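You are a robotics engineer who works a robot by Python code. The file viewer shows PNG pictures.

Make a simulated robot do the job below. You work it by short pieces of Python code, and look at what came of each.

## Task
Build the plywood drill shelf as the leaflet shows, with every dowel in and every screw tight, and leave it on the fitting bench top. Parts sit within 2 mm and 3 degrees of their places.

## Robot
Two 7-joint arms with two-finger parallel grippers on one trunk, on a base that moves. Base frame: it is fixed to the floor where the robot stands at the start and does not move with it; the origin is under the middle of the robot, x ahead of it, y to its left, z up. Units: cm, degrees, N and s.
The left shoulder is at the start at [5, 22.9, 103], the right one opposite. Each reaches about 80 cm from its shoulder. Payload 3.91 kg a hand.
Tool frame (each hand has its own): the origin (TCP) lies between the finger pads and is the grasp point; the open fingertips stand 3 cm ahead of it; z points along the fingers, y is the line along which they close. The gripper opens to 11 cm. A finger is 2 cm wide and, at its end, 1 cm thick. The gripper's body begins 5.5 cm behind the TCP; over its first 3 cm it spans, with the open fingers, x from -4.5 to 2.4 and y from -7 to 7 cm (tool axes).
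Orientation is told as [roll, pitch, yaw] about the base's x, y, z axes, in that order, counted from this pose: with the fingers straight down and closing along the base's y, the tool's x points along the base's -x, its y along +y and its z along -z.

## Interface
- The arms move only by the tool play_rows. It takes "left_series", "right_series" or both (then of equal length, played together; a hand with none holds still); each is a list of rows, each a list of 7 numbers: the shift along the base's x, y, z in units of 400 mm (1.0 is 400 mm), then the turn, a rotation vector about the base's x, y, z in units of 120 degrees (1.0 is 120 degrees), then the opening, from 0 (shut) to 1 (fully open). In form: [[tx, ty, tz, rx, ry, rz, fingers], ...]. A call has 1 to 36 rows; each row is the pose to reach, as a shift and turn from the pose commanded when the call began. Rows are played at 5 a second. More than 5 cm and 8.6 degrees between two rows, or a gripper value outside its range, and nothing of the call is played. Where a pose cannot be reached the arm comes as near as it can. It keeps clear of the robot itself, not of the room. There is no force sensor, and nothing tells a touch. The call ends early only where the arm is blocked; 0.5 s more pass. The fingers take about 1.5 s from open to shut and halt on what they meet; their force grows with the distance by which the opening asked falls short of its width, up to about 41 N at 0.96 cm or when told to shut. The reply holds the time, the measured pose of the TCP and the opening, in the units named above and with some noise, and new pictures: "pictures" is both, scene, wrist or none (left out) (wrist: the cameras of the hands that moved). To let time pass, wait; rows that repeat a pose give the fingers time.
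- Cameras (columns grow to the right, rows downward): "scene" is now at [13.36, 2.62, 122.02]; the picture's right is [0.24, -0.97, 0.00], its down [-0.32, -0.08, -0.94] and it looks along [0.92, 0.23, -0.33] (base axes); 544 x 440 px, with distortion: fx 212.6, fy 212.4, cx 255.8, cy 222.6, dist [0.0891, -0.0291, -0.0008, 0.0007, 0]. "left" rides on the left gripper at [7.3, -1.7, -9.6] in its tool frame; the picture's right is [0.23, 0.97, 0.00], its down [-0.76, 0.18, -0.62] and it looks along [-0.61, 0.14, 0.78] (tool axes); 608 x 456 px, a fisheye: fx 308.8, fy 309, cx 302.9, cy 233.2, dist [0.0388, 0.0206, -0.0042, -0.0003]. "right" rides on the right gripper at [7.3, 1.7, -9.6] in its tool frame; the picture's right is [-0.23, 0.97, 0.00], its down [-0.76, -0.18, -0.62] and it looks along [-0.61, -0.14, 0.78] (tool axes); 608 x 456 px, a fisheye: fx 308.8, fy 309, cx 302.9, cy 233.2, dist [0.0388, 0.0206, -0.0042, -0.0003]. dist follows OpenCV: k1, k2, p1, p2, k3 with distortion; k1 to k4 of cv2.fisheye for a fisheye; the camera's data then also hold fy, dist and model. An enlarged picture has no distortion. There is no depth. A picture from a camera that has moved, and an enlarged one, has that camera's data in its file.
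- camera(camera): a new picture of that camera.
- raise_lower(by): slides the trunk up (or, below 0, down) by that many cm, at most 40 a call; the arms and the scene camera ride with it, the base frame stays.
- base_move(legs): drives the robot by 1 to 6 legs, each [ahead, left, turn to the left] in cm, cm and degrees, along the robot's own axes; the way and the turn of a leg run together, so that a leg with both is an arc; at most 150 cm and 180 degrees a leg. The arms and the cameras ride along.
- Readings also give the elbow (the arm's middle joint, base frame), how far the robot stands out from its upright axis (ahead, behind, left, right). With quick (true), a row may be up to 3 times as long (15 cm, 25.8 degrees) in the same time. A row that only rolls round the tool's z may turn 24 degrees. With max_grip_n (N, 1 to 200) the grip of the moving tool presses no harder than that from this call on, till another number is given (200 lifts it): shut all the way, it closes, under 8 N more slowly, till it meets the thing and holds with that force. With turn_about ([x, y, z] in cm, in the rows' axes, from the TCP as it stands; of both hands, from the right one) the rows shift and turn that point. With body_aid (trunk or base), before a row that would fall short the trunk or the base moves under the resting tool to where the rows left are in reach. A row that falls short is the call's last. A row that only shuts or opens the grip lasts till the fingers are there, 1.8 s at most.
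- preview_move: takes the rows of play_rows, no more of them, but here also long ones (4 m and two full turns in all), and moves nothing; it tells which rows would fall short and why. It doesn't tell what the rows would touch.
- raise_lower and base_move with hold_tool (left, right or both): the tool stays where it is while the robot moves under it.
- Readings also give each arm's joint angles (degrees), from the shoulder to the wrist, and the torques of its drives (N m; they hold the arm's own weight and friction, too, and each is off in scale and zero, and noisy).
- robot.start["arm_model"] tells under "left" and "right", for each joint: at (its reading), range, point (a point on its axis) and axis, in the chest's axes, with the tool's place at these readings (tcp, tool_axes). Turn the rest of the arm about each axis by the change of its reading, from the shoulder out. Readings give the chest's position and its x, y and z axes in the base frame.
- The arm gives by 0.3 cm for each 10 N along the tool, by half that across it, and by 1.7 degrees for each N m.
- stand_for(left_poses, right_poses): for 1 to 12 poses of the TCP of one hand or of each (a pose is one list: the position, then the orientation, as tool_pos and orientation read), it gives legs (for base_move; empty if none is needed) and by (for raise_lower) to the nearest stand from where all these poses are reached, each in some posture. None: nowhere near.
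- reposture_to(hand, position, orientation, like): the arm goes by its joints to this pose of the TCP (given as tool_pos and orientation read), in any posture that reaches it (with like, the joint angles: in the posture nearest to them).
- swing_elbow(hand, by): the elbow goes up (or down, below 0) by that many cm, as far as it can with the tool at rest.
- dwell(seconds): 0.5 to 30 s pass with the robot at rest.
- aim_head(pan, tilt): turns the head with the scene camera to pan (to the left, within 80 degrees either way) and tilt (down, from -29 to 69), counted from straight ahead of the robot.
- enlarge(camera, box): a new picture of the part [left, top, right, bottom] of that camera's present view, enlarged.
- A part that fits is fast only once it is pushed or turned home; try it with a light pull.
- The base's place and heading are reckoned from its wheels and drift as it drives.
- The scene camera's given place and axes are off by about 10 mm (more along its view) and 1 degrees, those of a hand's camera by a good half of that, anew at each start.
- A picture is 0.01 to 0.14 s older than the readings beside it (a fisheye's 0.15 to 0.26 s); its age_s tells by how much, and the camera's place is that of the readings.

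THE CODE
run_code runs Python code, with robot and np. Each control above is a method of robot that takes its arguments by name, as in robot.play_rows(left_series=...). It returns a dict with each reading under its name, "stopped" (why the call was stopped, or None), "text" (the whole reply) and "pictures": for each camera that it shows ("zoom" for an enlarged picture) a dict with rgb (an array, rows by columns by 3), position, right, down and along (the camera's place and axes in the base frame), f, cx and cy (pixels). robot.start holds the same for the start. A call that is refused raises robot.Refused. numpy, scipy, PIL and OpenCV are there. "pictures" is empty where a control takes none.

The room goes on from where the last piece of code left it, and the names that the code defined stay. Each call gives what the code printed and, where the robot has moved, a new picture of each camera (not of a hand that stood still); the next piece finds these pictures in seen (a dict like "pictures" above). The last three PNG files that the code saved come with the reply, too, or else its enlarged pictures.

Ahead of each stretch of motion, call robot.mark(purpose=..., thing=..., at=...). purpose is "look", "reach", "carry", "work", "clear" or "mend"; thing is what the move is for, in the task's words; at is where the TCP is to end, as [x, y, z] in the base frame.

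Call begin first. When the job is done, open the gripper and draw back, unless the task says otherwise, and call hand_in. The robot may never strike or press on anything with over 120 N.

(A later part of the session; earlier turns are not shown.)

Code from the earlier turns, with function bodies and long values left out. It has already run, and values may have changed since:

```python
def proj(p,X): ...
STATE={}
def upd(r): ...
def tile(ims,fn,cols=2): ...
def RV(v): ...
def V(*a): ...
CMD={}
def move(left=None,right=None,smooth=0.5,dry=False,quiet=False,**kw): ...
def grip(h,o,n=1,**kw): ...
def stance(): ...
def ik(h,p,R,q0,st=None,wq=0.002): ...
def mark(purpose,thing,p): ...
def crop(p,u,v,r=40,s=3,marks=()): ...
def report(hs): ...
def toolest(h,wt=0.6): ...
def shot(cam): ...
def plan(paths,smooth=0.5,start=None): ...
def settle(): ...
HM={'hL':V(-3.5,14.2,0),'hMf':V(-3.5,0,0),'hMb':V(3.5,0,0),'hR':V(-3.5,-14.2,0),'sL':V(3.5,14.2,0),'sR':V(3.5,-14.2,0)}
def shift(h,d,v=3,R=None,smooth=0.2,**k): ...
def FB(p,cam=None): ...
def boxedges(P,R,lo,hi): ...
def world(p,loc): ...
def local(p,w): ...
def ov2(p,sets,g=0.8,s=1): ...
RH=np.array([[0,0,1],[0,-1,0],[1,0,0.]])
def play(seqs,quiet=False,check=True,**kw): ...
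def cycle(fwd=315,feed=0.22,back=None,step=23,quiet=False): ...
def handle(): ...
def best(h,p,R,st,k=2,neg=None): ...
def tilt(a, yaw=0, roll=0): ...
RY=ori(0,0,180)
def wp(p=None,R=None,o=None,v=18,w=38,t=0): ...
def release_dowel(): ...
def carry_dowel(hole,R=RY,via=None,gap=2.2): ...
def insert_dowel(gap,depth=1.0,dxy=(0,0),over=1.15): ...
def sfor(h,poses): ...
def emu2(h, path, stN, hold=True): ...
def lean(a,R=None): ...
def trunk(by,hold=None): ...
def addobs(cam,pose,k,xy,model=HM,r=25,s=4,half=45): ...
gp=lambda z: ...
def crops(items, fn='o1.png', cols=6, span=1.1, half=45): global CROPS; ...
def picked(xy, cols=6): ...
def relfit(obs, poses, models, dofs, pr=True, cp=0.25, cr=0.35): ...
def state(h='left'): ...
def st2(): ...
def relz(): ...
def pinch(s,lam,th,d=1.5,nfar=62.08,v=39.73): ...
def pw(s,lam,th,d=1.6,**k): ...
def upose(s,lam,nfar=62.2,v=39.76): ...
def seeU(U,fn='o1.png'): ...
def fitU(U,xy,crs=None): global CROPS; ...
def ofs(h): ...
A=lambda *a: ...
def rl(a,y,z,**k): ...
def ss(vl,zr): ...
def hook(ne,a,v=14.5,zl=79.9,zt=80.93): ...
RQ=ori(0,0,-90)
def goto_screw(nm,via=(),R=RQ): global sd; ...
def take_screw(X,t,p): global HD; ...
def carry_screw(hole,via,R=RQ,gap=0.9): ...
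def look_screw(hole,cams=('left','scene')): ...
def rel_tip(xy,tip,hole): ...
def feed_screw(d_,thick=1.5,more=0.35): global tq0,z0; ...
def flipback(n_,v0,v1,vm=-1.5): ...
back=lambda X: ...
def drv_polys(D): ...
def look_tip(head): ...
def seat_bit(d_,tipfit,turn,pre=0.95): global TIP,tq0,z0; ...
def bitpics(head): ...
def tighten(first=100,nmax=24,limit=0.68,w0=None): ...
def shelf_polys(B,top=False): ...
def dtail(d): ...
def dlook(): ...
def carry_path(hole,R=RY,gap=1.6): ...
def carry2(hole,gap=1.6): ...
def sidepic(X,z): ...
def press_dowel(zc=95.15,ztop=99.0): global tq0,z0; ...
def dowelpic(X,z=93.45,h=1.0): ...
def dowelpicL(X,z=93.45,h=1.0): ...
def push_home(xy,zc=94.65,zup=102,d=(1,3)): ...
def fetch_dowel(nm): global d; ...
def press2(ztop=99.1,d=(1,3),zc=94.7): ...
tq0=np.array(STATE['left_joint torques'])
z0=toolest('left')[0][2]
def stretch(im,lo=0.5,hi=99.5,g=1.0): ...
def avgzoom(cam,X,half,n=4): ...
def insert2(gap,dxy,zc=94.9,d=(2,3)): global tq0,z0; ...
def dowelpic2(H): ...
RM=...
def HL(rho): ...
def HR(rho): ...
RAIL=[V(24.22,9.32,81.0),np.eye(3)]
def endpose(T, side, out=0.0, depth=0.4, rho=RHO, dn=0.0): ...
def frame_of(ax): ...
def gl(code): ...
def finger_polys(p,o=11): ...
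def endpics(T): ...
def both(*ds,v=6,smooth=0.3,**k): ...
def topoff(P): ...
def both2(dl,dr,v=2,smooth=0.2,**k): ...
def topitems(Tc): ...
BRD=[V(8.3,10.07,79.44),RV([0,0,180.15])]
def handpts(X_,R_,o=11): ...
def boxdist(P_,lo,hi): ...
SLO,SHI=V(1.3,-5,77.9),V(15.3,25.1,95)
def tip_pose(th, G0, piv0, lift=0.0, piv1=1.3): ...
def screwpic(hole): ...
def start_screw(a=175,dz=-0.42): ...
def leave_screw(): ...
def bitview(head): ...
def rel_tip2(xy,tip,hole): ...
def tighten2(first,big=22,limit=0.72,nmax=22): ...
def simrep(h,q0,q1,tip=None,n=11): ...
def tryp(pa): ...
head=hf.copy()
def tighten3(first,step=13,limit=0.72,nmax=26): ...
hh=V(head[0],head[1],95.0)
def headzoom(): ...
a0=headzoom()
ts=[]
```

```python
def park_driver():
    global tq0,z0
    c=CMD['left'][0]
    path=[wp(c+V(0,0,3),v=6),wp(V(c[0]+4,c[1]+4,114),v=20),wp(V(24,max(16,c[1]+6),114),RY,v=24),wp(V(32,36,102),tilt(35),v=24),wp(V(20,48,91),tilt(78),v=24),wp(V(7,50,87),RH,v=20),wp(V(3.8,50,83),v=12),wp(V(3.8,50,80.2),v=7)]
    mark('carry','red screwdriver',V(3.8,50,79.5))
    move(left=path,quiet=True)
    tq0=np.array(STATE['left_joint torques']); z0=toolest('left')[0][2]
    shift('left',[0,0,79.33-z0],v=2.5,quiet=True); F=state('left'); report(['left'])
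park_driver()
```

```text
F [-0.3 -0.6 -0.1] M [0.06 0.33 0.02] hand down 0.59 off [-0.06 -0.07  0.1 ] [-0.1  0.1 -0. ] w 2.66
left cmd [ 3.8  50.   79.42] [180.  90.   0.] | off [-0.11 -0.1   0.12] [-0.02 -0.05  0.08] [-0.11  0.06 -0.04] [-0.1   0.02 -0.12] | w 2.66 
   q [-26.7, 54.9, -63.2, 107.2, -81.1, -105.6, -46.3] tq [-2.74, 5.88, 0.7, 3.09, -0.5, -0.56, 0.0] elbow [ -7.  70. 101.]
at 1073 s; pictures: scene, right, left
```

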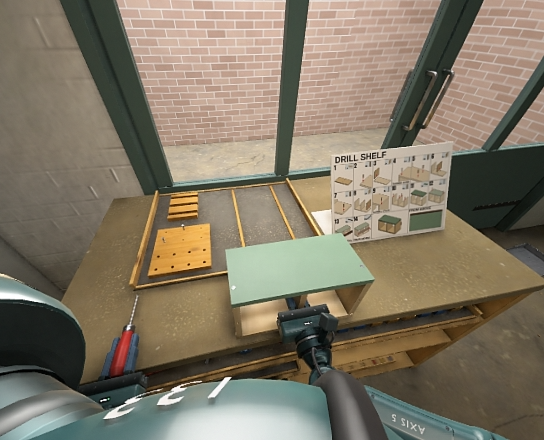

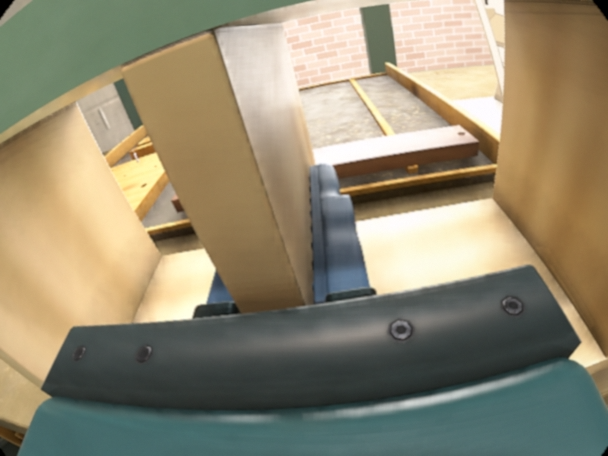

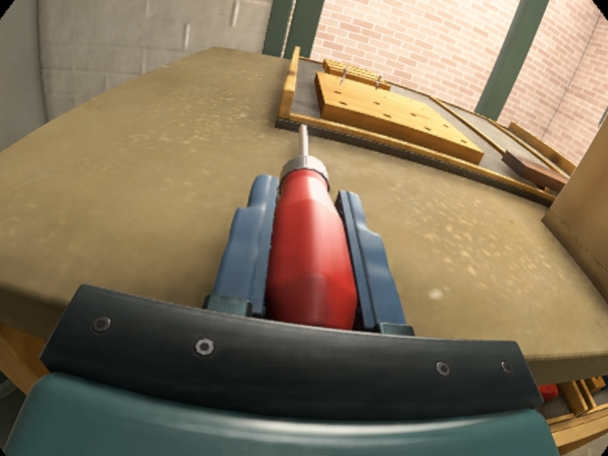

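```python
def release_driver():
    c=CMD['left']; mark('clear','red screwdriver',V(3.8,50,86.5)); u=V(0,0,-0.12)
    play({'left':[[c[0]+u,c[1],o] for o in (0,2.3,2.9,3.4,4.2,5.5)]},quiet=True,check=False)
    return [wp(c[0]+V(0,0,3.5),v=8),wp(c[0]+V(1.5,0,7.6),v=16)]
via=release_driver()
RLO,RHI=V(-2.25,-15,-1.5),V(2.25,15,0)
crops([('scene','R',RAIL,RM,k) for k in ('sL','FL','FR')]+[('right','R',RAIL,RM,k) for k in ('sR','BR','bR')],span=1.5)
gr=V(24.22,9.32+2.4,81.95)
for nm,R_ in (('-90',RQ),('+90',RV([0,0,-90])@RY)):
    pa=via+[wp(V(20,46,89),tilt(65),v=24),wp(V(28,34,92),RV([0,0,30 if nm=='-90' else -20])@tilt(10),o=6.3,v=24),wp(gr+V(1.5,4,8),R_,v=24),wp(gr+V(0,0,3),v=10),wp(gr)]
    print(nm); move(left=pa,dry=True)
    print([(round(x[0]),np.round(x[2]).astype(int).tolist()) for x in best('left',gr,R_,stance(),2,neg=True)])
```

```text
-90
30 rows: every row is in reach
[(43, [77, 20, -103, 58, 89, -69, -18]), (42, [72, 20, -93, 58, 80, -73, -18])]
+90
31 rows: left hand would fall short: row 23, 24, 25, 26, 27, 28, 29, 30, 31 (row 23: joint 7 at its end (1 is at the shoulder); short by 0.6 cm and 2.0 degrees; another posture of the arm reaches the last pose; with body_aid the robot looks for a place from which the rows are in reach)
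[(21, [50, 11, -42, 58, 38, -94, 149]), (19, [53, 15, -52, 58, 46, -91, 153])]
at 1076 s; pictures: scene, left, o1.png
```

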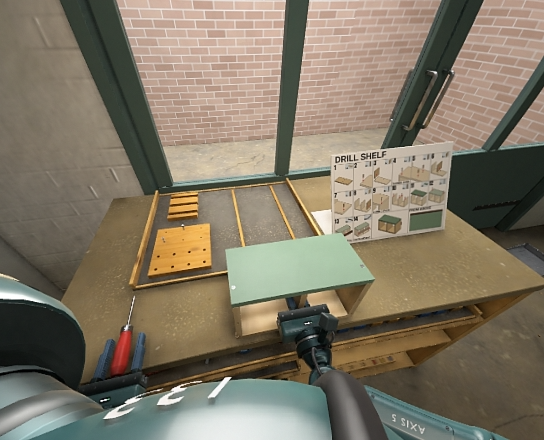

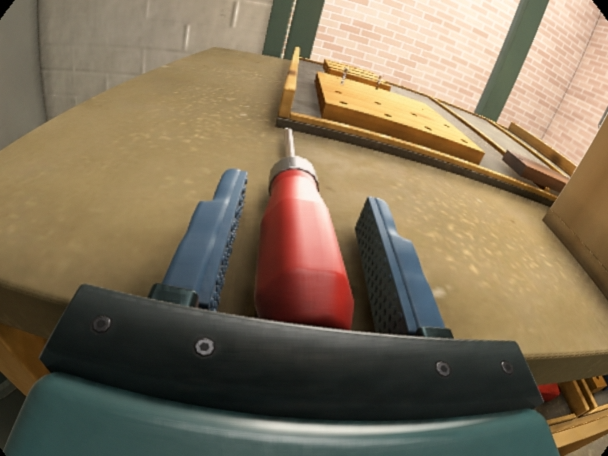

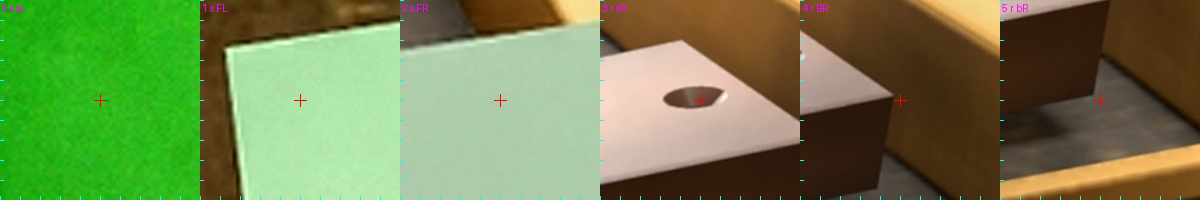

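```python
pa=via+[wp(V(20,46,89),tilt(65),v=24),wp(V(29,35,93),RV([0,0,30])@tilt(10),o=6.3,v=24),wp(gr+V(3,5,8.5),RQ,v=24),wp(gr+V(0,0,3),v=10)]
print(min(boxdist(handpts(r_[0],r_[1],r_[2]),SLO,SHI) for r_ in plan({'left':pa})['left']))
mark('reach','rail',gr)
move(left=pa); settle()
crops([('left','R',RAIL,RM,k) for k in ('sL','sR','FL','BL')]+[('right','R',RAIL,RM,k) for k in ('sR','BR')],span=1.0)
```

```text
1.9200000000000124
left cmd [24.22 11.72 84.95] [  0.   0. -90.] | off [ 0.11  0.03 -0.19] [-0.12 -0.04 -0.25] [-0.21  0.14  0.13] [-0.1   0.2   0.08] | w 6.31 
   q [51.9, 17.8, -48.5, 68.4, 46.4, -97.9, -23.5] tq [16.36, 0.1, 3.28, 3.25, -0.1, 0.03, 0.09] elbow [ 11.  39. 101.]
at 1083 s; pictures: scene, left, o1.png
```

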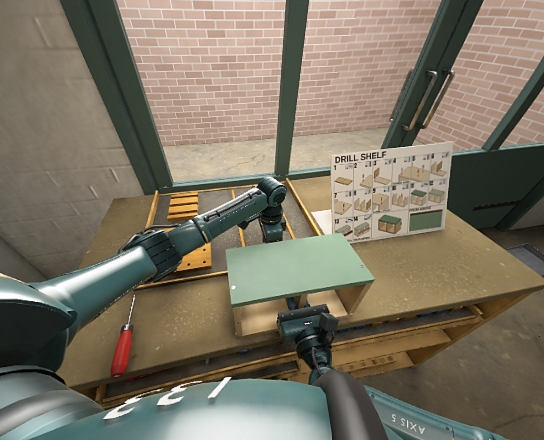

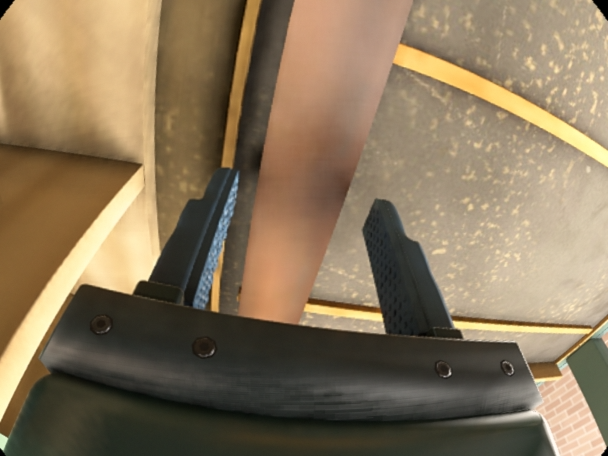

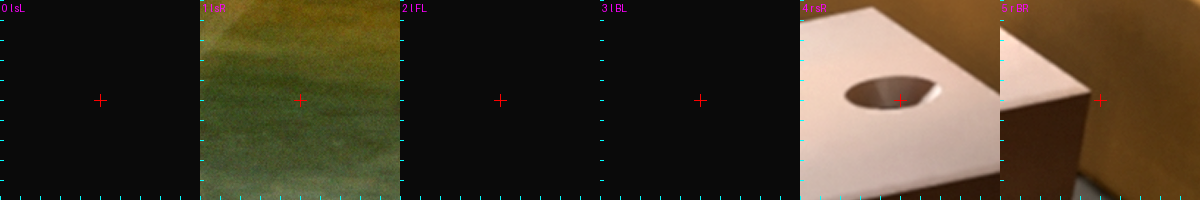

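```python
r=upd(robot.swing_elbow(hand='left',by=10)); print(r['stopped']); report(['left'])
p=shot('left'); ov2(p,[(boxedges(*RAIL,RLO,RHI),'red'),(finger_polys(p,6.3),'yellow'),([np.linspace(V(20,0,79.45),V(20,24,79.45),20)],'cyan')],s=2).save('o1.png')
```

```text
None
left cmd [24.22 11.72 84.95] [  0.   0. -90.] | off [-0.09 -0.05 -0.18] [ 0.06 -0.16 -0.08] [-0.01  0.05  0.11] [ 0.   -0.1   0.18] | w 6.31 
   q [76.1, 25.6, -94.0, 68.7, 81.7, -76.1, -12.8] tq [17.01, -0.67, 4.62, 0.67, -0.09, -0.13, 0.03] elbow [ 16.  40. 111.]
at 1085 s; pictures: scene, o1.png
```

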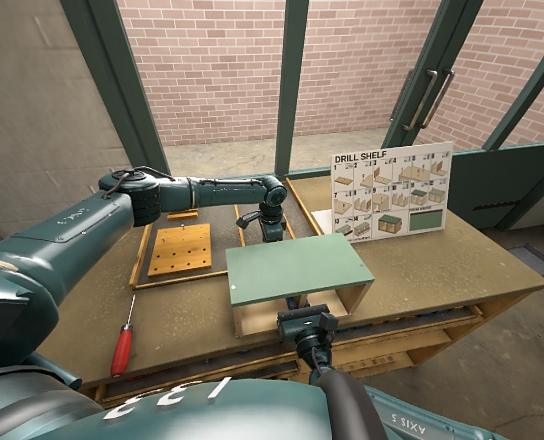

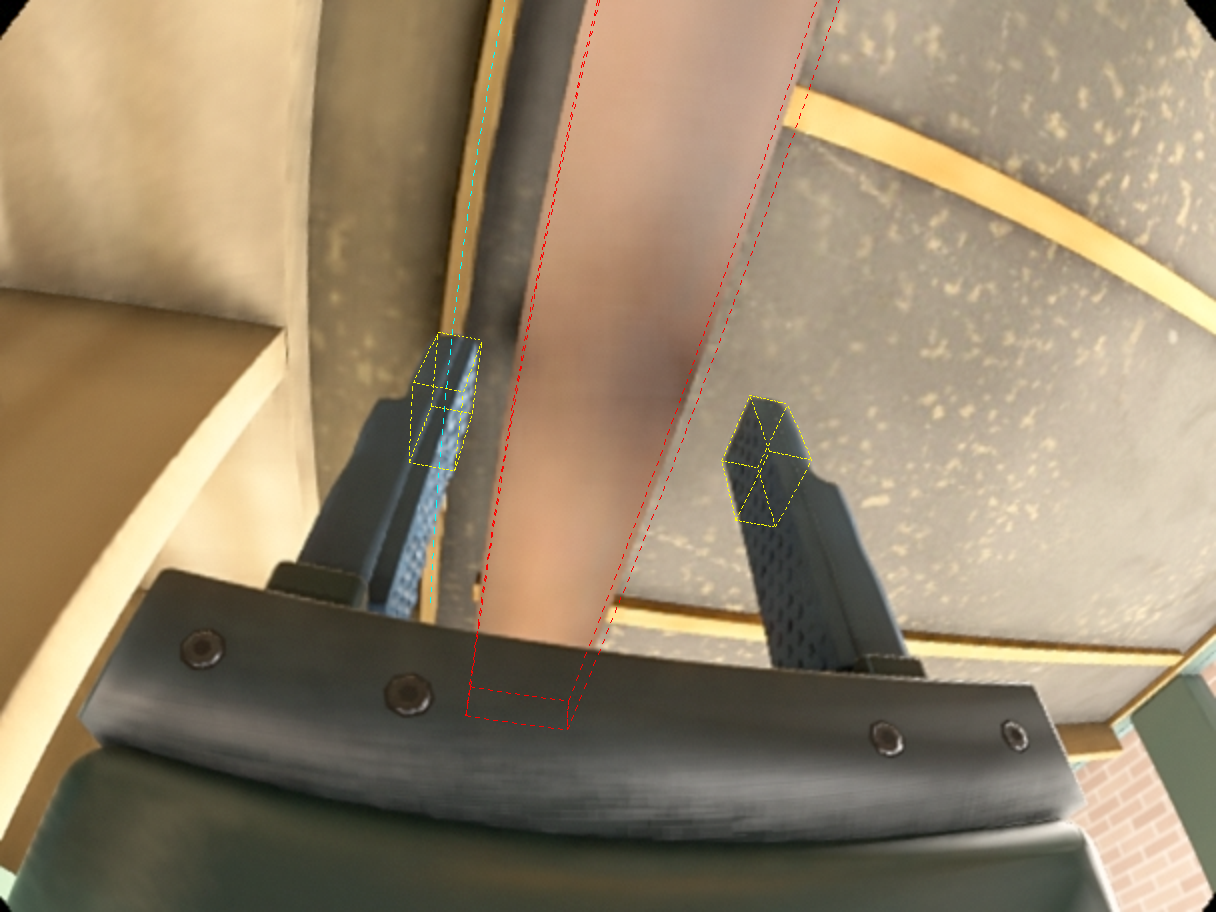

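```python
move(left=[wp(V(24.2,11.72,83.2),v=5),wp(V(24.35,11.72,83.0),o=5.4,t=0.4),wp(V(24.35,11.72,82.25),v=3)],smooth=0.2,quiet=True)
grip('left',0,max_grip_n=200,quiet=True); settle(); report(['left'])
pL0=shot('left')
crops([('right','R',RAIL,RM,k) for k in ('sR','BR','bR','sL','BL')],span=1.0)
```

```text
left cmd [24.35 11.72 82.25] [  0.   0. -90.] | off [-0.05 -0.07  0.07] [-0.04 -0.02  0.12] [0.11 0.17 0.07] [0.   0.   0.18] | w 4.32 
   q [73.3, 24.1, -94.0, 65.4, 80.5, -74.0, -14.2] tq [17.71, -1.12, 4.34, 1.15, 0.05, 0.09, -0.04] elbow [ 15.  39. 110.]
at 1088 s; pictures: scene, left, o1.png
```

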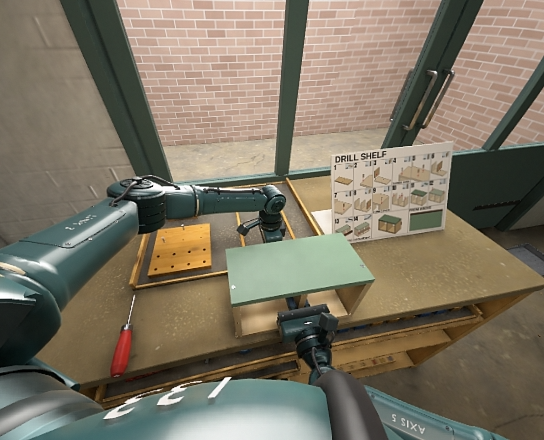

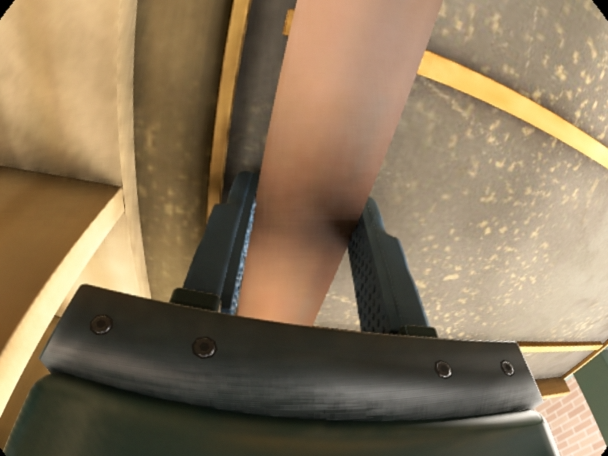

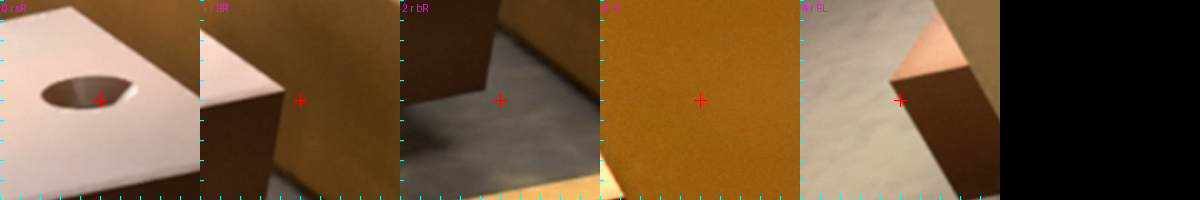

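```python
c=CMD['left'][0]; mark('carry','rail',V(30,29,89))
move(left=[wp(c+V(0.5,0,2.5),v=5),wp(c+V(3.5,5,6.5),v=14),wp(V(30,29,89.5),v=16)])
G0=CMD['right'][0].copy()
def tipwp(th,piv,lift,**k):
    Rr=RV([0,th,0]); return wp(V(piv,G0[1],77.94+lift)+Rr@(G0-V(15.3,G0[1],77.94)),Rr@RH,**k)
ths=[0,8,16,24,32,40,48,56,64,72,80,86,90]
pvs=[15.3-14.15*min(1,(t_/70.)) for t_ in ths]
pathT=[tipwp(t_,p_,0.75,w=24,v=4 if t_==0 else 12) for t_,p_ in zip(ths,pvs)]
print([w_['p'].round(1).tolist() for w_ in pathT]); move(right=pathT,dry=True)
q=np.array(STATE['right_joint angles'])
for i,r_ in enumerate(plan({'right':pathT})['right']):
    q,e,el=ik('right',r_[0],r_[1],q,wq=0.01)
    if i%4==0: print(r_[0].round(),q.round(),el.round())
```

```text
left cmd [30.  29.  89.5] [  0.   0. -90.] | off [-0.09 -0.03  0.04] [-0.12  0.07  0.1 ] [0.15 0.16 0.18] [0.1  0.3  0.08] | w 4.32 
   q [79.2, 54.1, -92.1, 84.9, 84.7, -78.8, -25.9] tq [14.07, 1.02, 5.25, 0.62, 0.05, 0.04, 0.0] elbow [ 16.  54. 115.]
[[6.5, 9.9, 87.2], [6.2, 9.9, 88.4], [6.0, 9.9, 89.3], [5.9, 9.9, 90.1], [5.9, 9.9, 90.6], [6.0, 9.9, 90.9], [6.0, 9.9, 90.9], [6.1, 9.9, 90.8], [6.2, 9.9, 90.3], [6.5, 9.9, 89.7], [8.0, 9.9, 88.8], [9.0, 9.9, 88.1], [9.7, 9.9, 87.5]]
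23 rows: every row is in reach
[ 6. 10. 87.] [ 36.  25. -95. 102. -64. -55. -74.] [-30. -13.  95.]
[ 6. 10. 89.] [ 43.  27. -95. 114. -38. -58. -92.] [-29. -15.  97.]
[ 6. 10. 91.] [  53.   26.  -93.  121.   -4.  -68. -106.] [-25. -16. 101.]
[ 6. 10. 91.] [  61.   21.  -88.  117.   26.  -76. -115.] [-22. -16. 104.]
[ 6. 10. 90.] [  65.   15.  -85.  107.   48.  -83. -123.] [-19. -14. 106.]
[ 9. 10. 88.] [  67.    5.  -83.   84.   64.  -90. -135.] [-15. -10. 106.]
at 1091 s; pictures: scene, left
```

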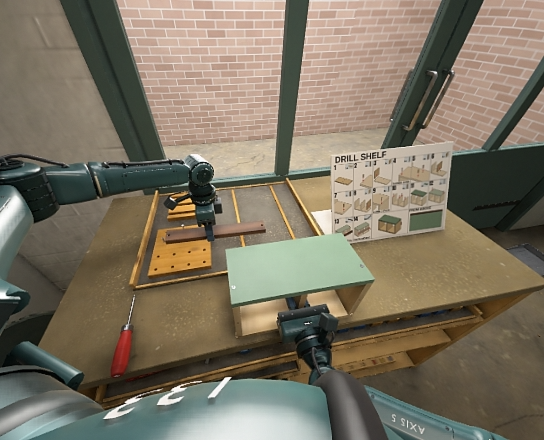

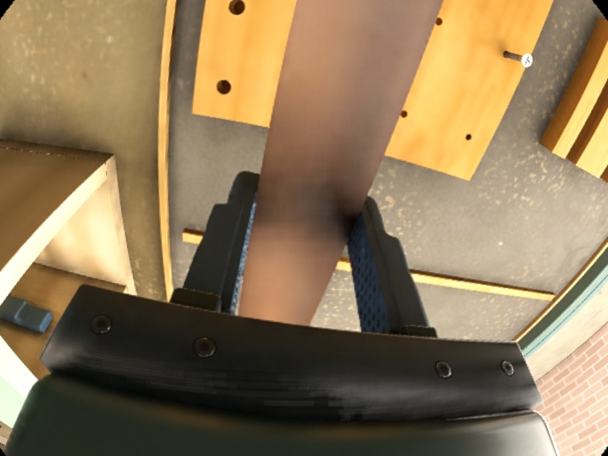

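```python
pR0=shot('right'); inR=local(pR0,BRD)
pathT=[tipwp(t_,p_,0.95,w=24,v=3 if t_==0 else 12) for t_,p_ in zip(ths,pvs)]
mark('carry','shelf',V(9.65,9.9,86.75))
move(right=pathT[:5],smooth=0.4); settle()
pR1=shot('right'); tile([pR0,pR1],'o1.png')
Bh=world(pR1,inR); print('edge',Bh[0]+Bh[1]@V(-7,0,-1.5))
```

```text
right cmd [ 5.89  9.93 90.79] [  0.  58. 180.] | off [-0.1   0.01  0.06] [-0.02 -0.06  0.01] [-0.13  0.32 -0.07] [-0.16  0.3   0.12] | w 1.47 
   q [52.2, 25.7, -90.8, 121.0, -1.5, -68.3, -108.4] tq [17.04, -1.46, 11.05, 7.97, -3.17, 1.05, 0.11] elbow [-26. -16. 101.]
edge [ 8.7  10.05 78.92]
at 1094 s; pictures: scene, right, o1.png
```

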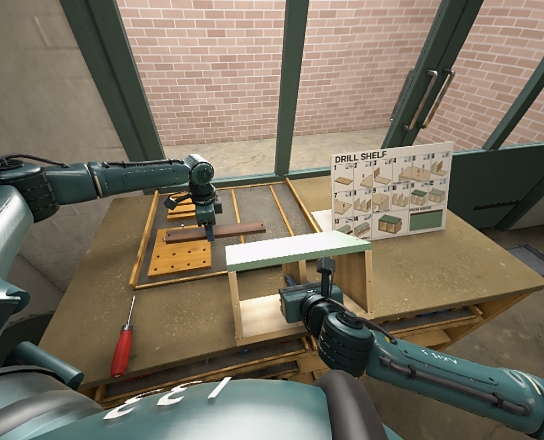

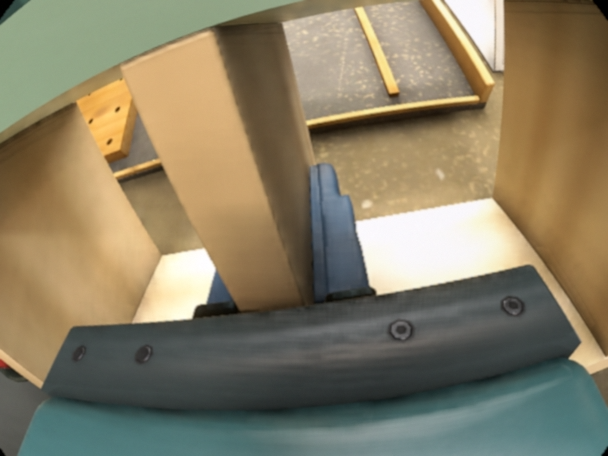

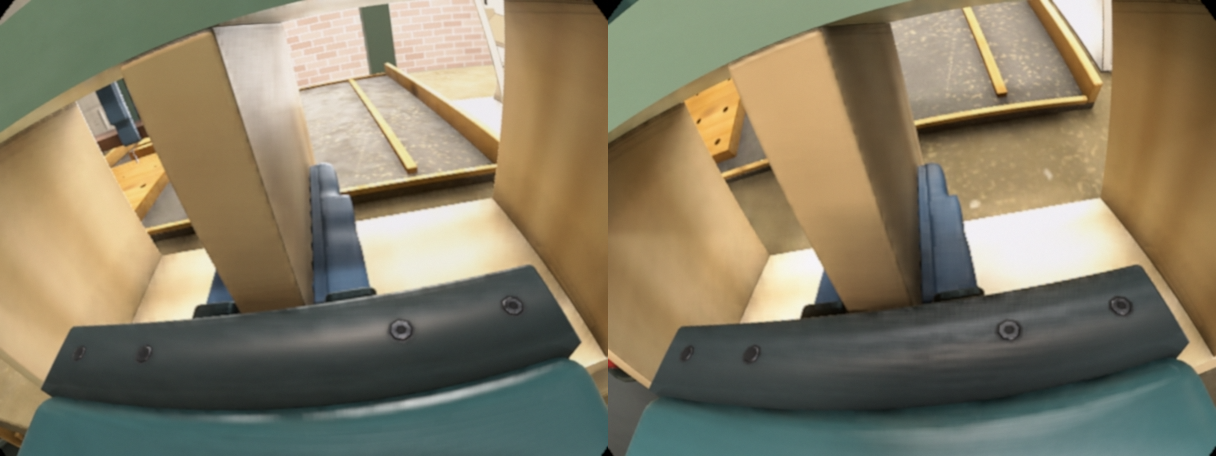

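```python
pathT=[tipwp(t_,p_,0.65,w=24,v=12) for t_,p_ in zip(ths,pvs)][5:]
move(right=pathT,smooth=0.4); settle()
pR1=shot('right'); Bh=world(pR1,inR); print('edge',Bh[0]+Bh[1]@V(-7,0,-1.5),'top edge',Bh[0]+Bh[1]@V(-7,0,15.5))
tile([pR0,pR1],'o1.png')
tq0=np.array(STATE['right_joint torques']); z0=toolest('right')[0][2]
```

```text
right cmd [ 9.68  9.93 87.39] [  0.   0. 180.] | off [ 0.03  0.03 -0.07] [ 0.1  -0.13  0.09] [0.23 0.32 0.21] [0.3  0.2  0.18] | w 1.47 
   q [67.0, 2.2, -82.3, 77.7, 66.4, -91.3, -139.1] tq [20.95, -1.4, 10.75, 5.12, 0.09, -0.03, 0.15] elbow [-14.  -8. 107.]
edge [ 1.14 10.06 78.66] top edge [18.14 10.11 78.49]
at 1098 s; pictures: scene, right, o1.png
```

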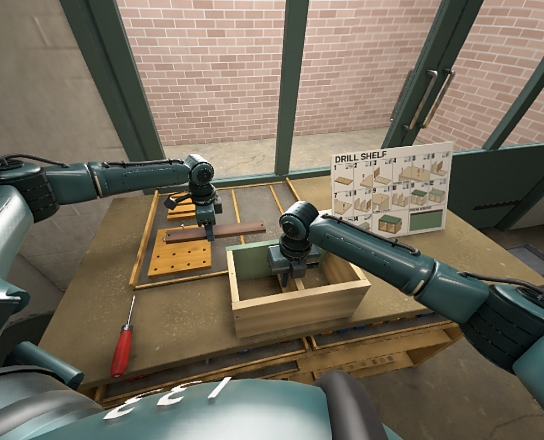

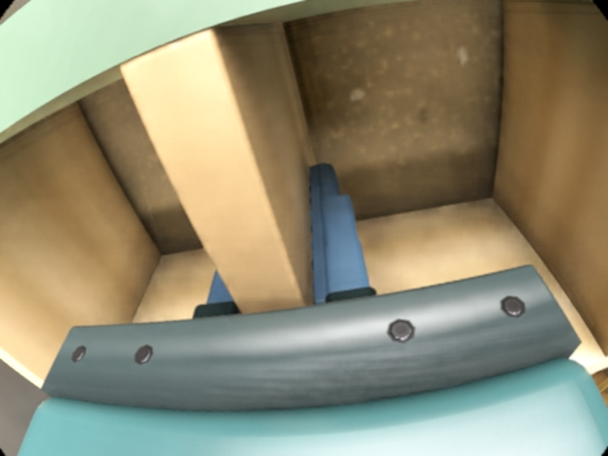

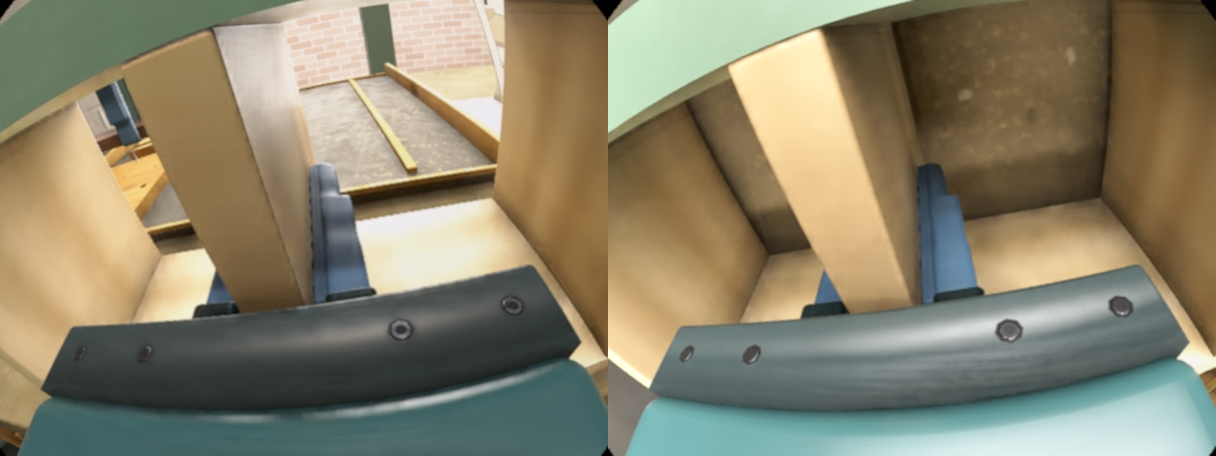

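```python
shift('right',[0,0,-0.9],v=2,R=RV([0,-0.3,0])@CMD['right'][1],quiet=True); F=state('right')
if F[2]<-4:
    c=CMD['right'][0]; mark('clear','shelf',V(0,-24,100))
    pR1=shot('right'); BT=world(pR1,inR)
    move(right=[wp(c+V(0,0,0.25),o=4,t=0.5),wp(c+V(0,0,5),v=12),wp(c+V(-0.5,-1,12),v=18),wp(V(0,-24,101),v=24)])
    BT=[V(BT[0][0],BT[0][1],84.93),RV([0,90,0])@RV([0,0,180])]; print(BT[0])
    HM.update({'xB2':V(7,-15,-1.5),'xB1':V(7,15,-1.5),'uS2':V(3.5,-14.25,-1.5),'uS1':V(3.5,14.25,-1.5)})
    crops([('scene','B',BT,HM,k) for k in ('rp2','rp1','TBL','TBR','xB2','xB1','uS2','uS1')]+[('right','B',BT,HM,k) for k in ('rp1','TBR','xB1','rp2')],span=1.2)
```

```text
F [ 0.   1.2 -9.4] M [ 0.03 -0.32 -0.03] hand down 0.56 off [-0.08  0.05  0.35] [-0.  -0.1  0.2] w 1.47
PREVIEW 0 17 right hand would fall short: row 16, 17 (row 16: joint 7 at its end (1 is at the shoulder); short by 1.4 cm and 0.0 degrees; another posture of the arm reaches the last pose; with body_aid the robot looks for a place from which the rows are in reach)
Traceback (most recent call last):
  File "code332", line 5, in <module>
    move(right=[wp(c+V(0,0,0.25),o=4,t=0.5),wp(c+V(0,0,5),v=12),wp(c+V(-0.5,-1,12),v=18),wp(V(0,-24,101),v=24)])
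    ~~~~^^^^^^^^^^^^^^^^^^^^^^^^^^^^^^^^^^^^^^^^^^^^^^^^^^^^^^^^^^^^^^^^^^^^^^^^^^^^^^^^^^^^^^^^^^^^^^^^^^^^^^^^
  File "code22", line 70, in move
    return prev(s) if dry else play(s,quiet=quiet,**kw)
                               ~~~~^^^^^^^^^^^^^^^^^^^^
  File "code62", line 12, in play
    if 'fall short' in t: print('PREVIEW',i,j,t); raise RuntimeError('preview')
                                                  ^^^^^^^^^^^^^^^^^^^^^^^^^^^^^
RuntimeError: preview
at 1099 s; pictures: scene, right
```

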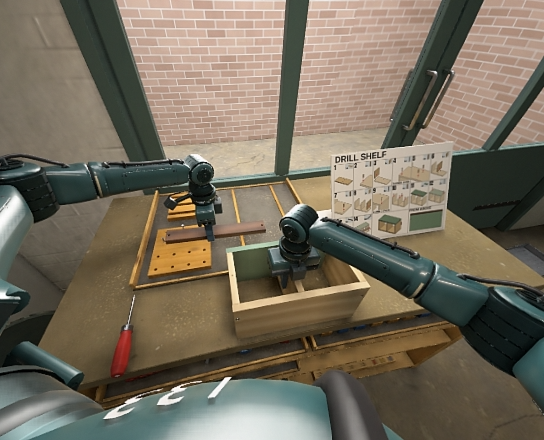

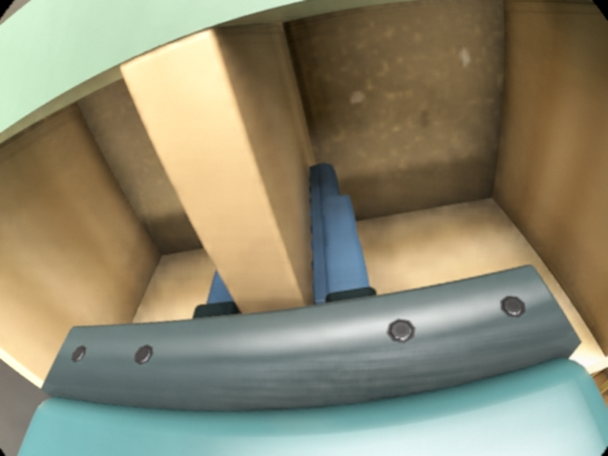

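```python
c=CMD['right'][0]; mark('clear','shelf',V(-2,-23,100))
pR1=shot('right'); BT=world(pR1,inR)
move(right=[wp(c+V(0,0,0.25),o=4,t=0.5),wp(c+V(0,0,5),v=12),wp(c+V(-0.5,-1,12),v=18),wp(V(-2,-23,100),RV([0,0,-40])@RY,v=24)])
BT=[V(BT[0][0],BT[0][1],84.93),RV([0,90,0])@RV([0,0,180])]; print(BT[0])
HM.update({'xB2':V(7,-15,-1.5),'xB1':V(7,15,-1.5),'uS2':V(3.5,-14.25,-1.5),'uS1':V(3.5,14.25,-1.5)})
crops([('scene','B',BT,HM,k) for k in ('rp2','rp1','TBL','TBR','xB2','xB1','uS2','uS1')]+[('right','B',BT,HM,k) for k in ('rp1','TBR','xB1','rp2')],span=1.2)
```

```text
right cmd [ -2. -23. 100.] [  0.   0. 140.] | off [-0.23  0.13 -0.02] [-0.22  0.04  0.09] [0.09 0.11 0.22] [0.19 0.23 0.18] | w 4.01 
   q [76.4, 47.4, -69.0, 87.6, 80.4, -100.4, -135.1] tq [15.74, 3.23, 6.94, 2.01, -0.02, -0.05, 0.14] elbow [-32. -24. 114.]
[ 2.63 10.06 84.93]
at 1103 s; pictures: scene, right, o1.png
```

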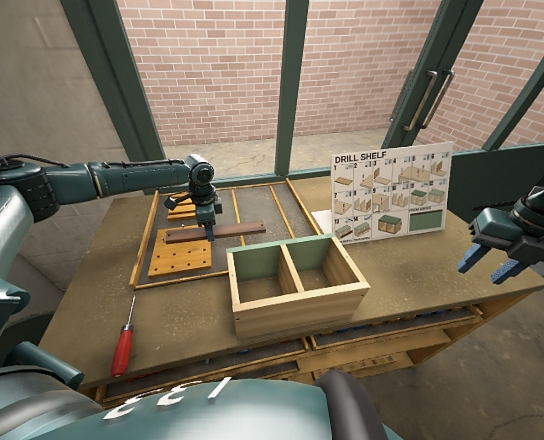

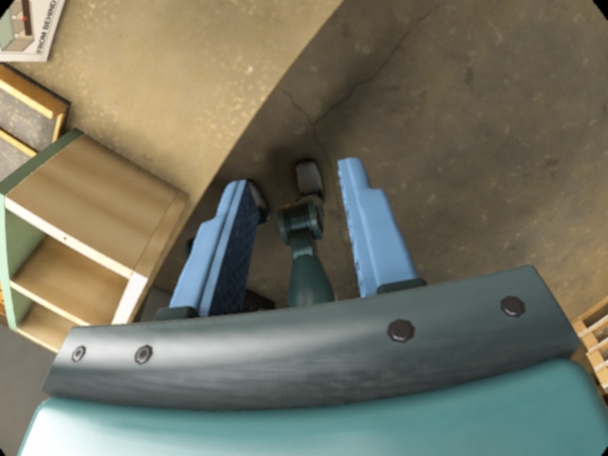

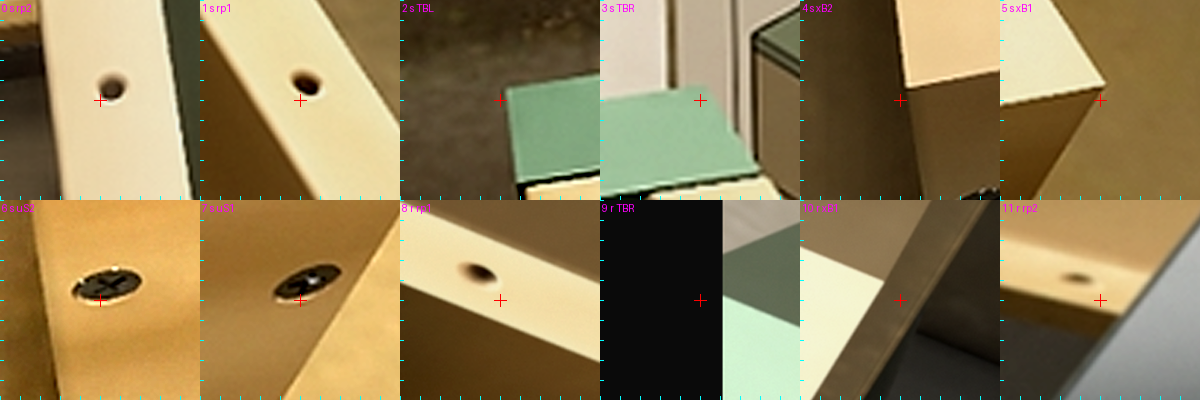

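```python
obs=picked({0:(112,87),1:(306,84),2:(505,89),3:(703,85),4:(906,89),5:(1106,86),6:(106,286),7:(307,283),8:(480,274),11:(1078,279)})
BT=relfit(obs,{'B':BT},{'B':HM},{'B':'xyzr'})['B']
p1=BT[0]+BT[1]@HM['rp1']; p2=BT[0]+BT[1]@HM['rp2']; print(p1,p2)
mid=(p1+p2)/2; mid[2]=91.95; yw=np.degrees(np.arctan2(-(p2-p1)[0],(p2-p1)[1])); print(mid,yw)
Rp=RV([0,0,yw])@RQ; hov=mid+V(0,2.35,1.5+1.3+1.0)
mark('carry','rail',hov-V(0,0,1))
c=CMD['left'][0]
move(left=[wp(V(27,25,97.5),v=18),wp(hov+V(4,3,2.2),Rp,v=18),wp(hov,v=8)]); settle()
Rh=[mid+V(0,0,2.5),RV([0,0,yw])]
def railitems(Rh): return [('scene','R',Rh,RM,k) for k in ('sL','sR','BL','BR','bL','bR')]+[('scene','B',BT,HM,k) for k in ('TBL','TBR','xB2','xB1','uS2','uS1')]+[('right','R',Rh,RM,k) for k in ('sR','BR','FR','bR')]+[('right','B',BT,HM,k) for k in ('rp1','bB1')]
crops(railitems(Rh),span=1.2)
```

```text
B [ 2.79  9.89 84.97] [-179.96  -90.      0.  ]
{'right': array([ 0.06, -0.07, -0.06, -0.06, -0.02, -0.08]), 'scene': array([-0.06,  0.07,  0.06, -0.04,  0.  ,  0.03])}
[('srp2', (-0.6, 0.1)), ('srp1', (-0.1, 0.1)), ('sTBL', (0.1, -0.1)), ('sTBR', (0.2, 0.0)), ('sxB2', (0.2, -0.2)), ('sxB1', (-0.0, -0.2)), ('suS2', (0.2, 0.2)), ('suS1', (-0.1, 0.1)), ('rrp1', (-0.0, 0.0)), ('rrp2', (0.0, -0.0))]
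[ 9.8  -4.35 91.97] [ 9.78 24.15 91.97]
[ 9.79  9.9  91.95] 0.03985602785221847
left cmd [ 9.79 12.25 95.75] [  0.   0. -90.] | off [-0.13 -0.12 -0.15] [-0.16 -0.15 -0.01] [0.09 0.12 0.03] [0.1  0.2  0.04] | w 4.32 
   q [85.6, 29.7, -91.6, 104.5, 85.5, -87.4, 17.5] tq [14.96, -0.38, 5.16, 0.75, -0.05, 0.09, 0.02] elbow [ 17.  41. 116.]
at 1106 s; pictures: scene, left, o1.png
```

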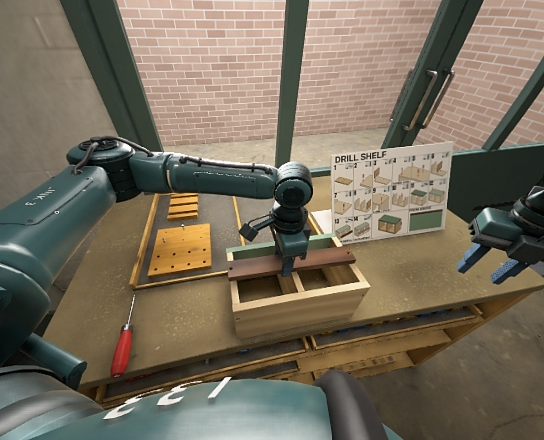

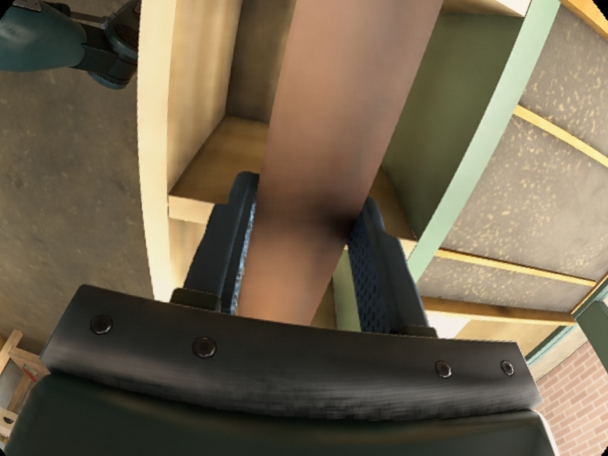

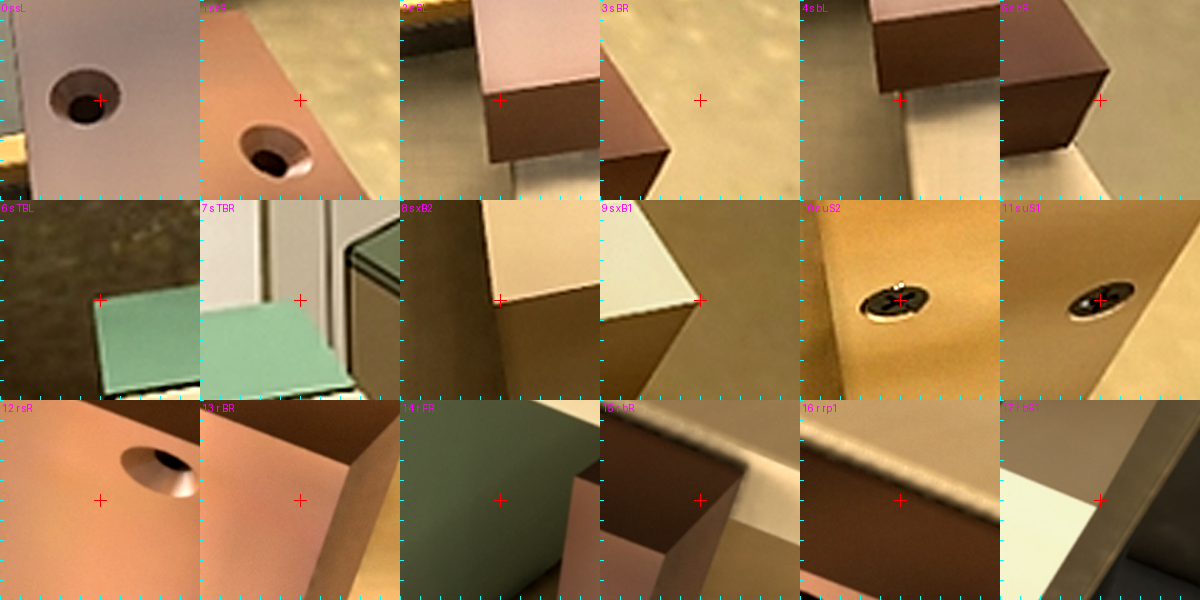

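```python
obs=picked({0:(86,97),1:(276,151),2:(484,93),3:(670,151),4:(879,93),5:(1069,147),6:(93,302),7:(296,299),8:(493,305),9:(699,300),10:(894,303),11:(1102,301),12:(159,472),13:(351,466),14:(574,477),15:(748,466),17:(1096,507)})
P=relfit(obs,{'B':BT,'R':Rh},{'B':HM,'R':RM},{'B':'xyzr','R':'xyzabr'})
def railoff(P):
    for a_,b_ in (('sL','rp2'),('sR','rp1')):
        h=P['R'][0]+P['R'][1]@(RM[a_]-V(0,0,1.5)); t=P['B'][0]+P['B'][1]@HM[b_]; print(a_,'pilot minus hole',(t-h).round(2))
railoff(P)
```

```text
B [ 2.82 10.18 84.99] [-179.71  -90.      0.  ]
R [ 9.95 10.29 93.93] [ 1.18 -0.63 -0.43]
{'right': array([-0.01,  0.06, -0.09, -0.1 , -0.02,  0.21]), 'scene': array([ 0.01, -0.06,  0.09, -0.07,  0.07, -0.24])}
[('ssL', (-0.0, -0.2)), ('ssR', (-0.2, -0.3)), ('sBL', (-0.1, 0.2)), ('sBR', (0.1, -0.1)), ('sbL', (0.2, 0.0)), ('sbR', (-0.1, 0.3)), ('sTBL', (-0.1, 0.0)), ('sTBR', (0.2, -0.0)), ('sxB2', (0.0, -0.1)), ('sxB1', (0.1, 0.0)), ('suS2', (-0.0, 0.2)), ('suS1', (-0.2, 0.0)), ('rsR', (0.3, -0.3)), ('rBR', (0.3, -0.0)), ('rFR', (-0.4, -0.2)), ('rbR', (-0.0, 0.6)), ('rbB1', (-0.1, -0.0))]
sL pilot minus hole [-0.32 -0.1  -0.73]
sR pilot minus hole [ 0.03 -0.11 -0.15]
at 1106 s; pictures: none, as the robot has not moved
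```

```python
def carry_rigid(h,now,goal):
    dR=goal[1]@now[1].T; c=CMD[h]; return goal[0]+dR@(c[0]-now[0]),dR@c[1]
BT=P['B']; p1=BT[0]+BT[1]@HM['rp1']; p2=BT[0]+BT[1]@HM['rp2']; mid=(p1+p2)/2+V(0,-0.02,0); yw=np.degrees(np.arctan2(-(p2-p1)[0],(p2-p1)[1]))
Rgoal=[mid+V(0,0,1.5),RV([0,0,yw])]
pg,Rg=carry_rigid('left',P['R'],Rgoal)
tq0=np.array(STATE['left_joint torques']); z0=toolest('left')[0][2]
move(left=[wp(pg+V(0,0,0.35),Rg,v=1.5,w=3),wp(pg-V(0,0,0.15),v=1.2)],smooth=0.2,quiet=True); settle(); state('left')
crops(railitems(Rgoal),span=1.2)
```

```text
F [-1.  -1.4  0.3] M [ 0.29 -0.2   0.06] hand down 0.59 off [-0.14  0.03 -0.01] [-0.1 -0.3 -0.1] w 4.32
at 1108 s; pictures: scene, left, o1.png
```

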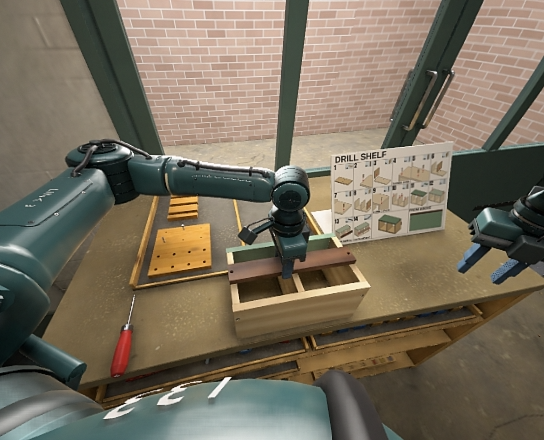

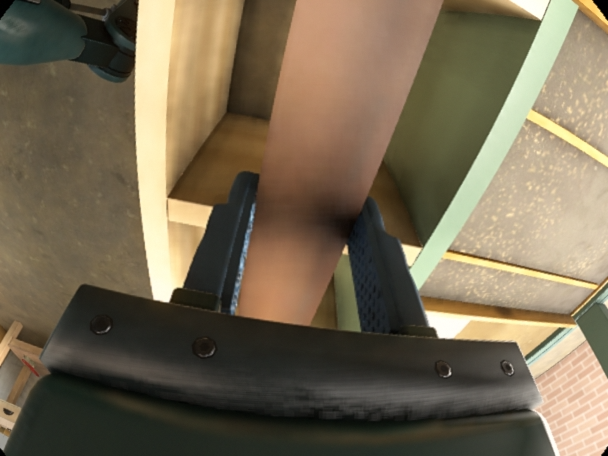

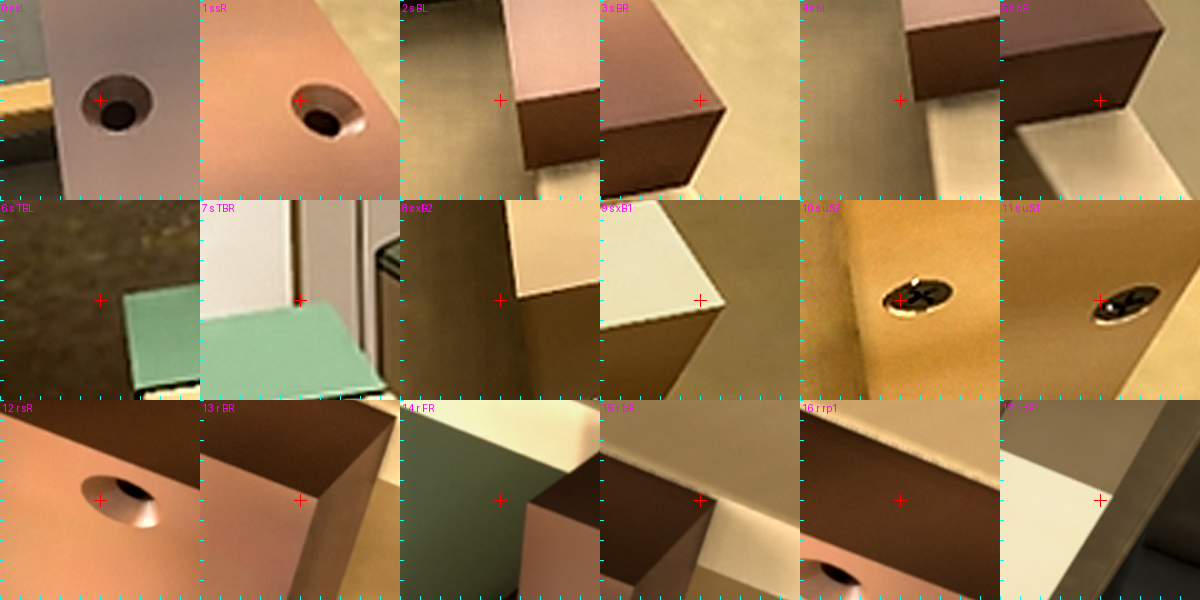

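```python
obs=picked({0:(118,103),1:(328,111),2:(517,101),3:(726,109),4:(914,101),5:(1127,107),6:(123,295),7:(329,302),8:(517,297),9:(726,303),10:(917,298),11:(1128,305),12:(120,501),13:(318,499),14:(527,505),15:(717,500),17:(1113,496)})
P=relfit(obs,{'B':BT,'R':Rgoal},{'B':HM,'R':RM},{'B':'xyzr','R':'xyzabr'}); railoff(P)
```

```text
B [ 2.82 10.14 85.02] [-179.67  -90.      0.  ]
R [ 9.74 10.2  93.53] [0.22 0.22 0.47]
{'right': array([-0.01,  0.06, -0.11, -0.07, -0.06,  0.25]), 'scene': array([ 0.01, -0.06,  0.11, -0.02,  0.08, -0.27])}
[('ssL', (-0.1, -0.2)), ('ssR', (-0.2, -0.3)), ('sBL', (-0.1, 0.0)), ('sBR', (0.1, -0.1)), ('sbL', (0.3, 0.2)), ('sbR', (-0.1, 0.2)), ('sTBL', (-0.0, 0.1)), ('sTBR', (0.1, -0.0)), ('sxB2', (0.0, -0.0)), ('sxB1', (0.2, 0.2)), ('suS2', (0.0, -0.0)), ('suS1', (-0.1, 0.0)), ('rsR', (0.2, 0.0)), ('rBR', (0.2, 0.1)), ('rFR', (-0.4, -0.3)), ('rbR', (0.2, 0.1)), ('rbB1', (-0.2, -0.0))]
sL pilot minus hole [ 0.13 -0.03 -0.07]
sR pilot minus hole [ 0.06 -0.03  0.04]
at 1108 s; pictures: none, as the robot has not moved
```

```python
BT=P['B']
c=CMD['left']; move(left=[wp(c[0]+V(0.11,-0.05,0),RV([0,0,-0.12])@c[1],t=0.3)],smooth=0.1,quiet=True)
c=CMD['left']; mark('clear','rail',c[0]+V(0,0,5))
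play({'left':[[c[0],c[1],4.0],[c[0],c[1],5.0],[c[0],c[1],6.0]]},quiet=True,check=False)
X,t,p,im=goto_screw('s2',via=[wp(c[0]+V(0,0,4.5),v=10),wp(V(22,30,99),RQ,o=2.2,v=24),wp(V(32,43,93),v=24)]); im.resize((400,400)).save('o2.png')
Rgoal=[P['R'][0]+V(0.1,-0.05,0),RV([0,0,0.35])]; crops(railitems(Rgoal),span=1.2)
```

```text
left cmd [35.21 45.03 85.35] [  0.   0. -90.] | off [ 0.03 -0.2   0.04] [-0.07 -0.19  0.03] [-0.1   0.09  0.14] [-0.2   0.2   0.18] | w 2.23 
   q [72.9, 67.5, -92.5, 73.7, 89.0, -70.5, -50.8] tq [11.4, 2.53, 4.46, 0.47, -0.04, 0.12, 0.09] elbow [ 12.  61. 114.]
head [35.4  44.99 82.67] in tool [0.09 0.2  2.69]
at 1114 s; pictures: scene, left, o2.png, o1.png
```

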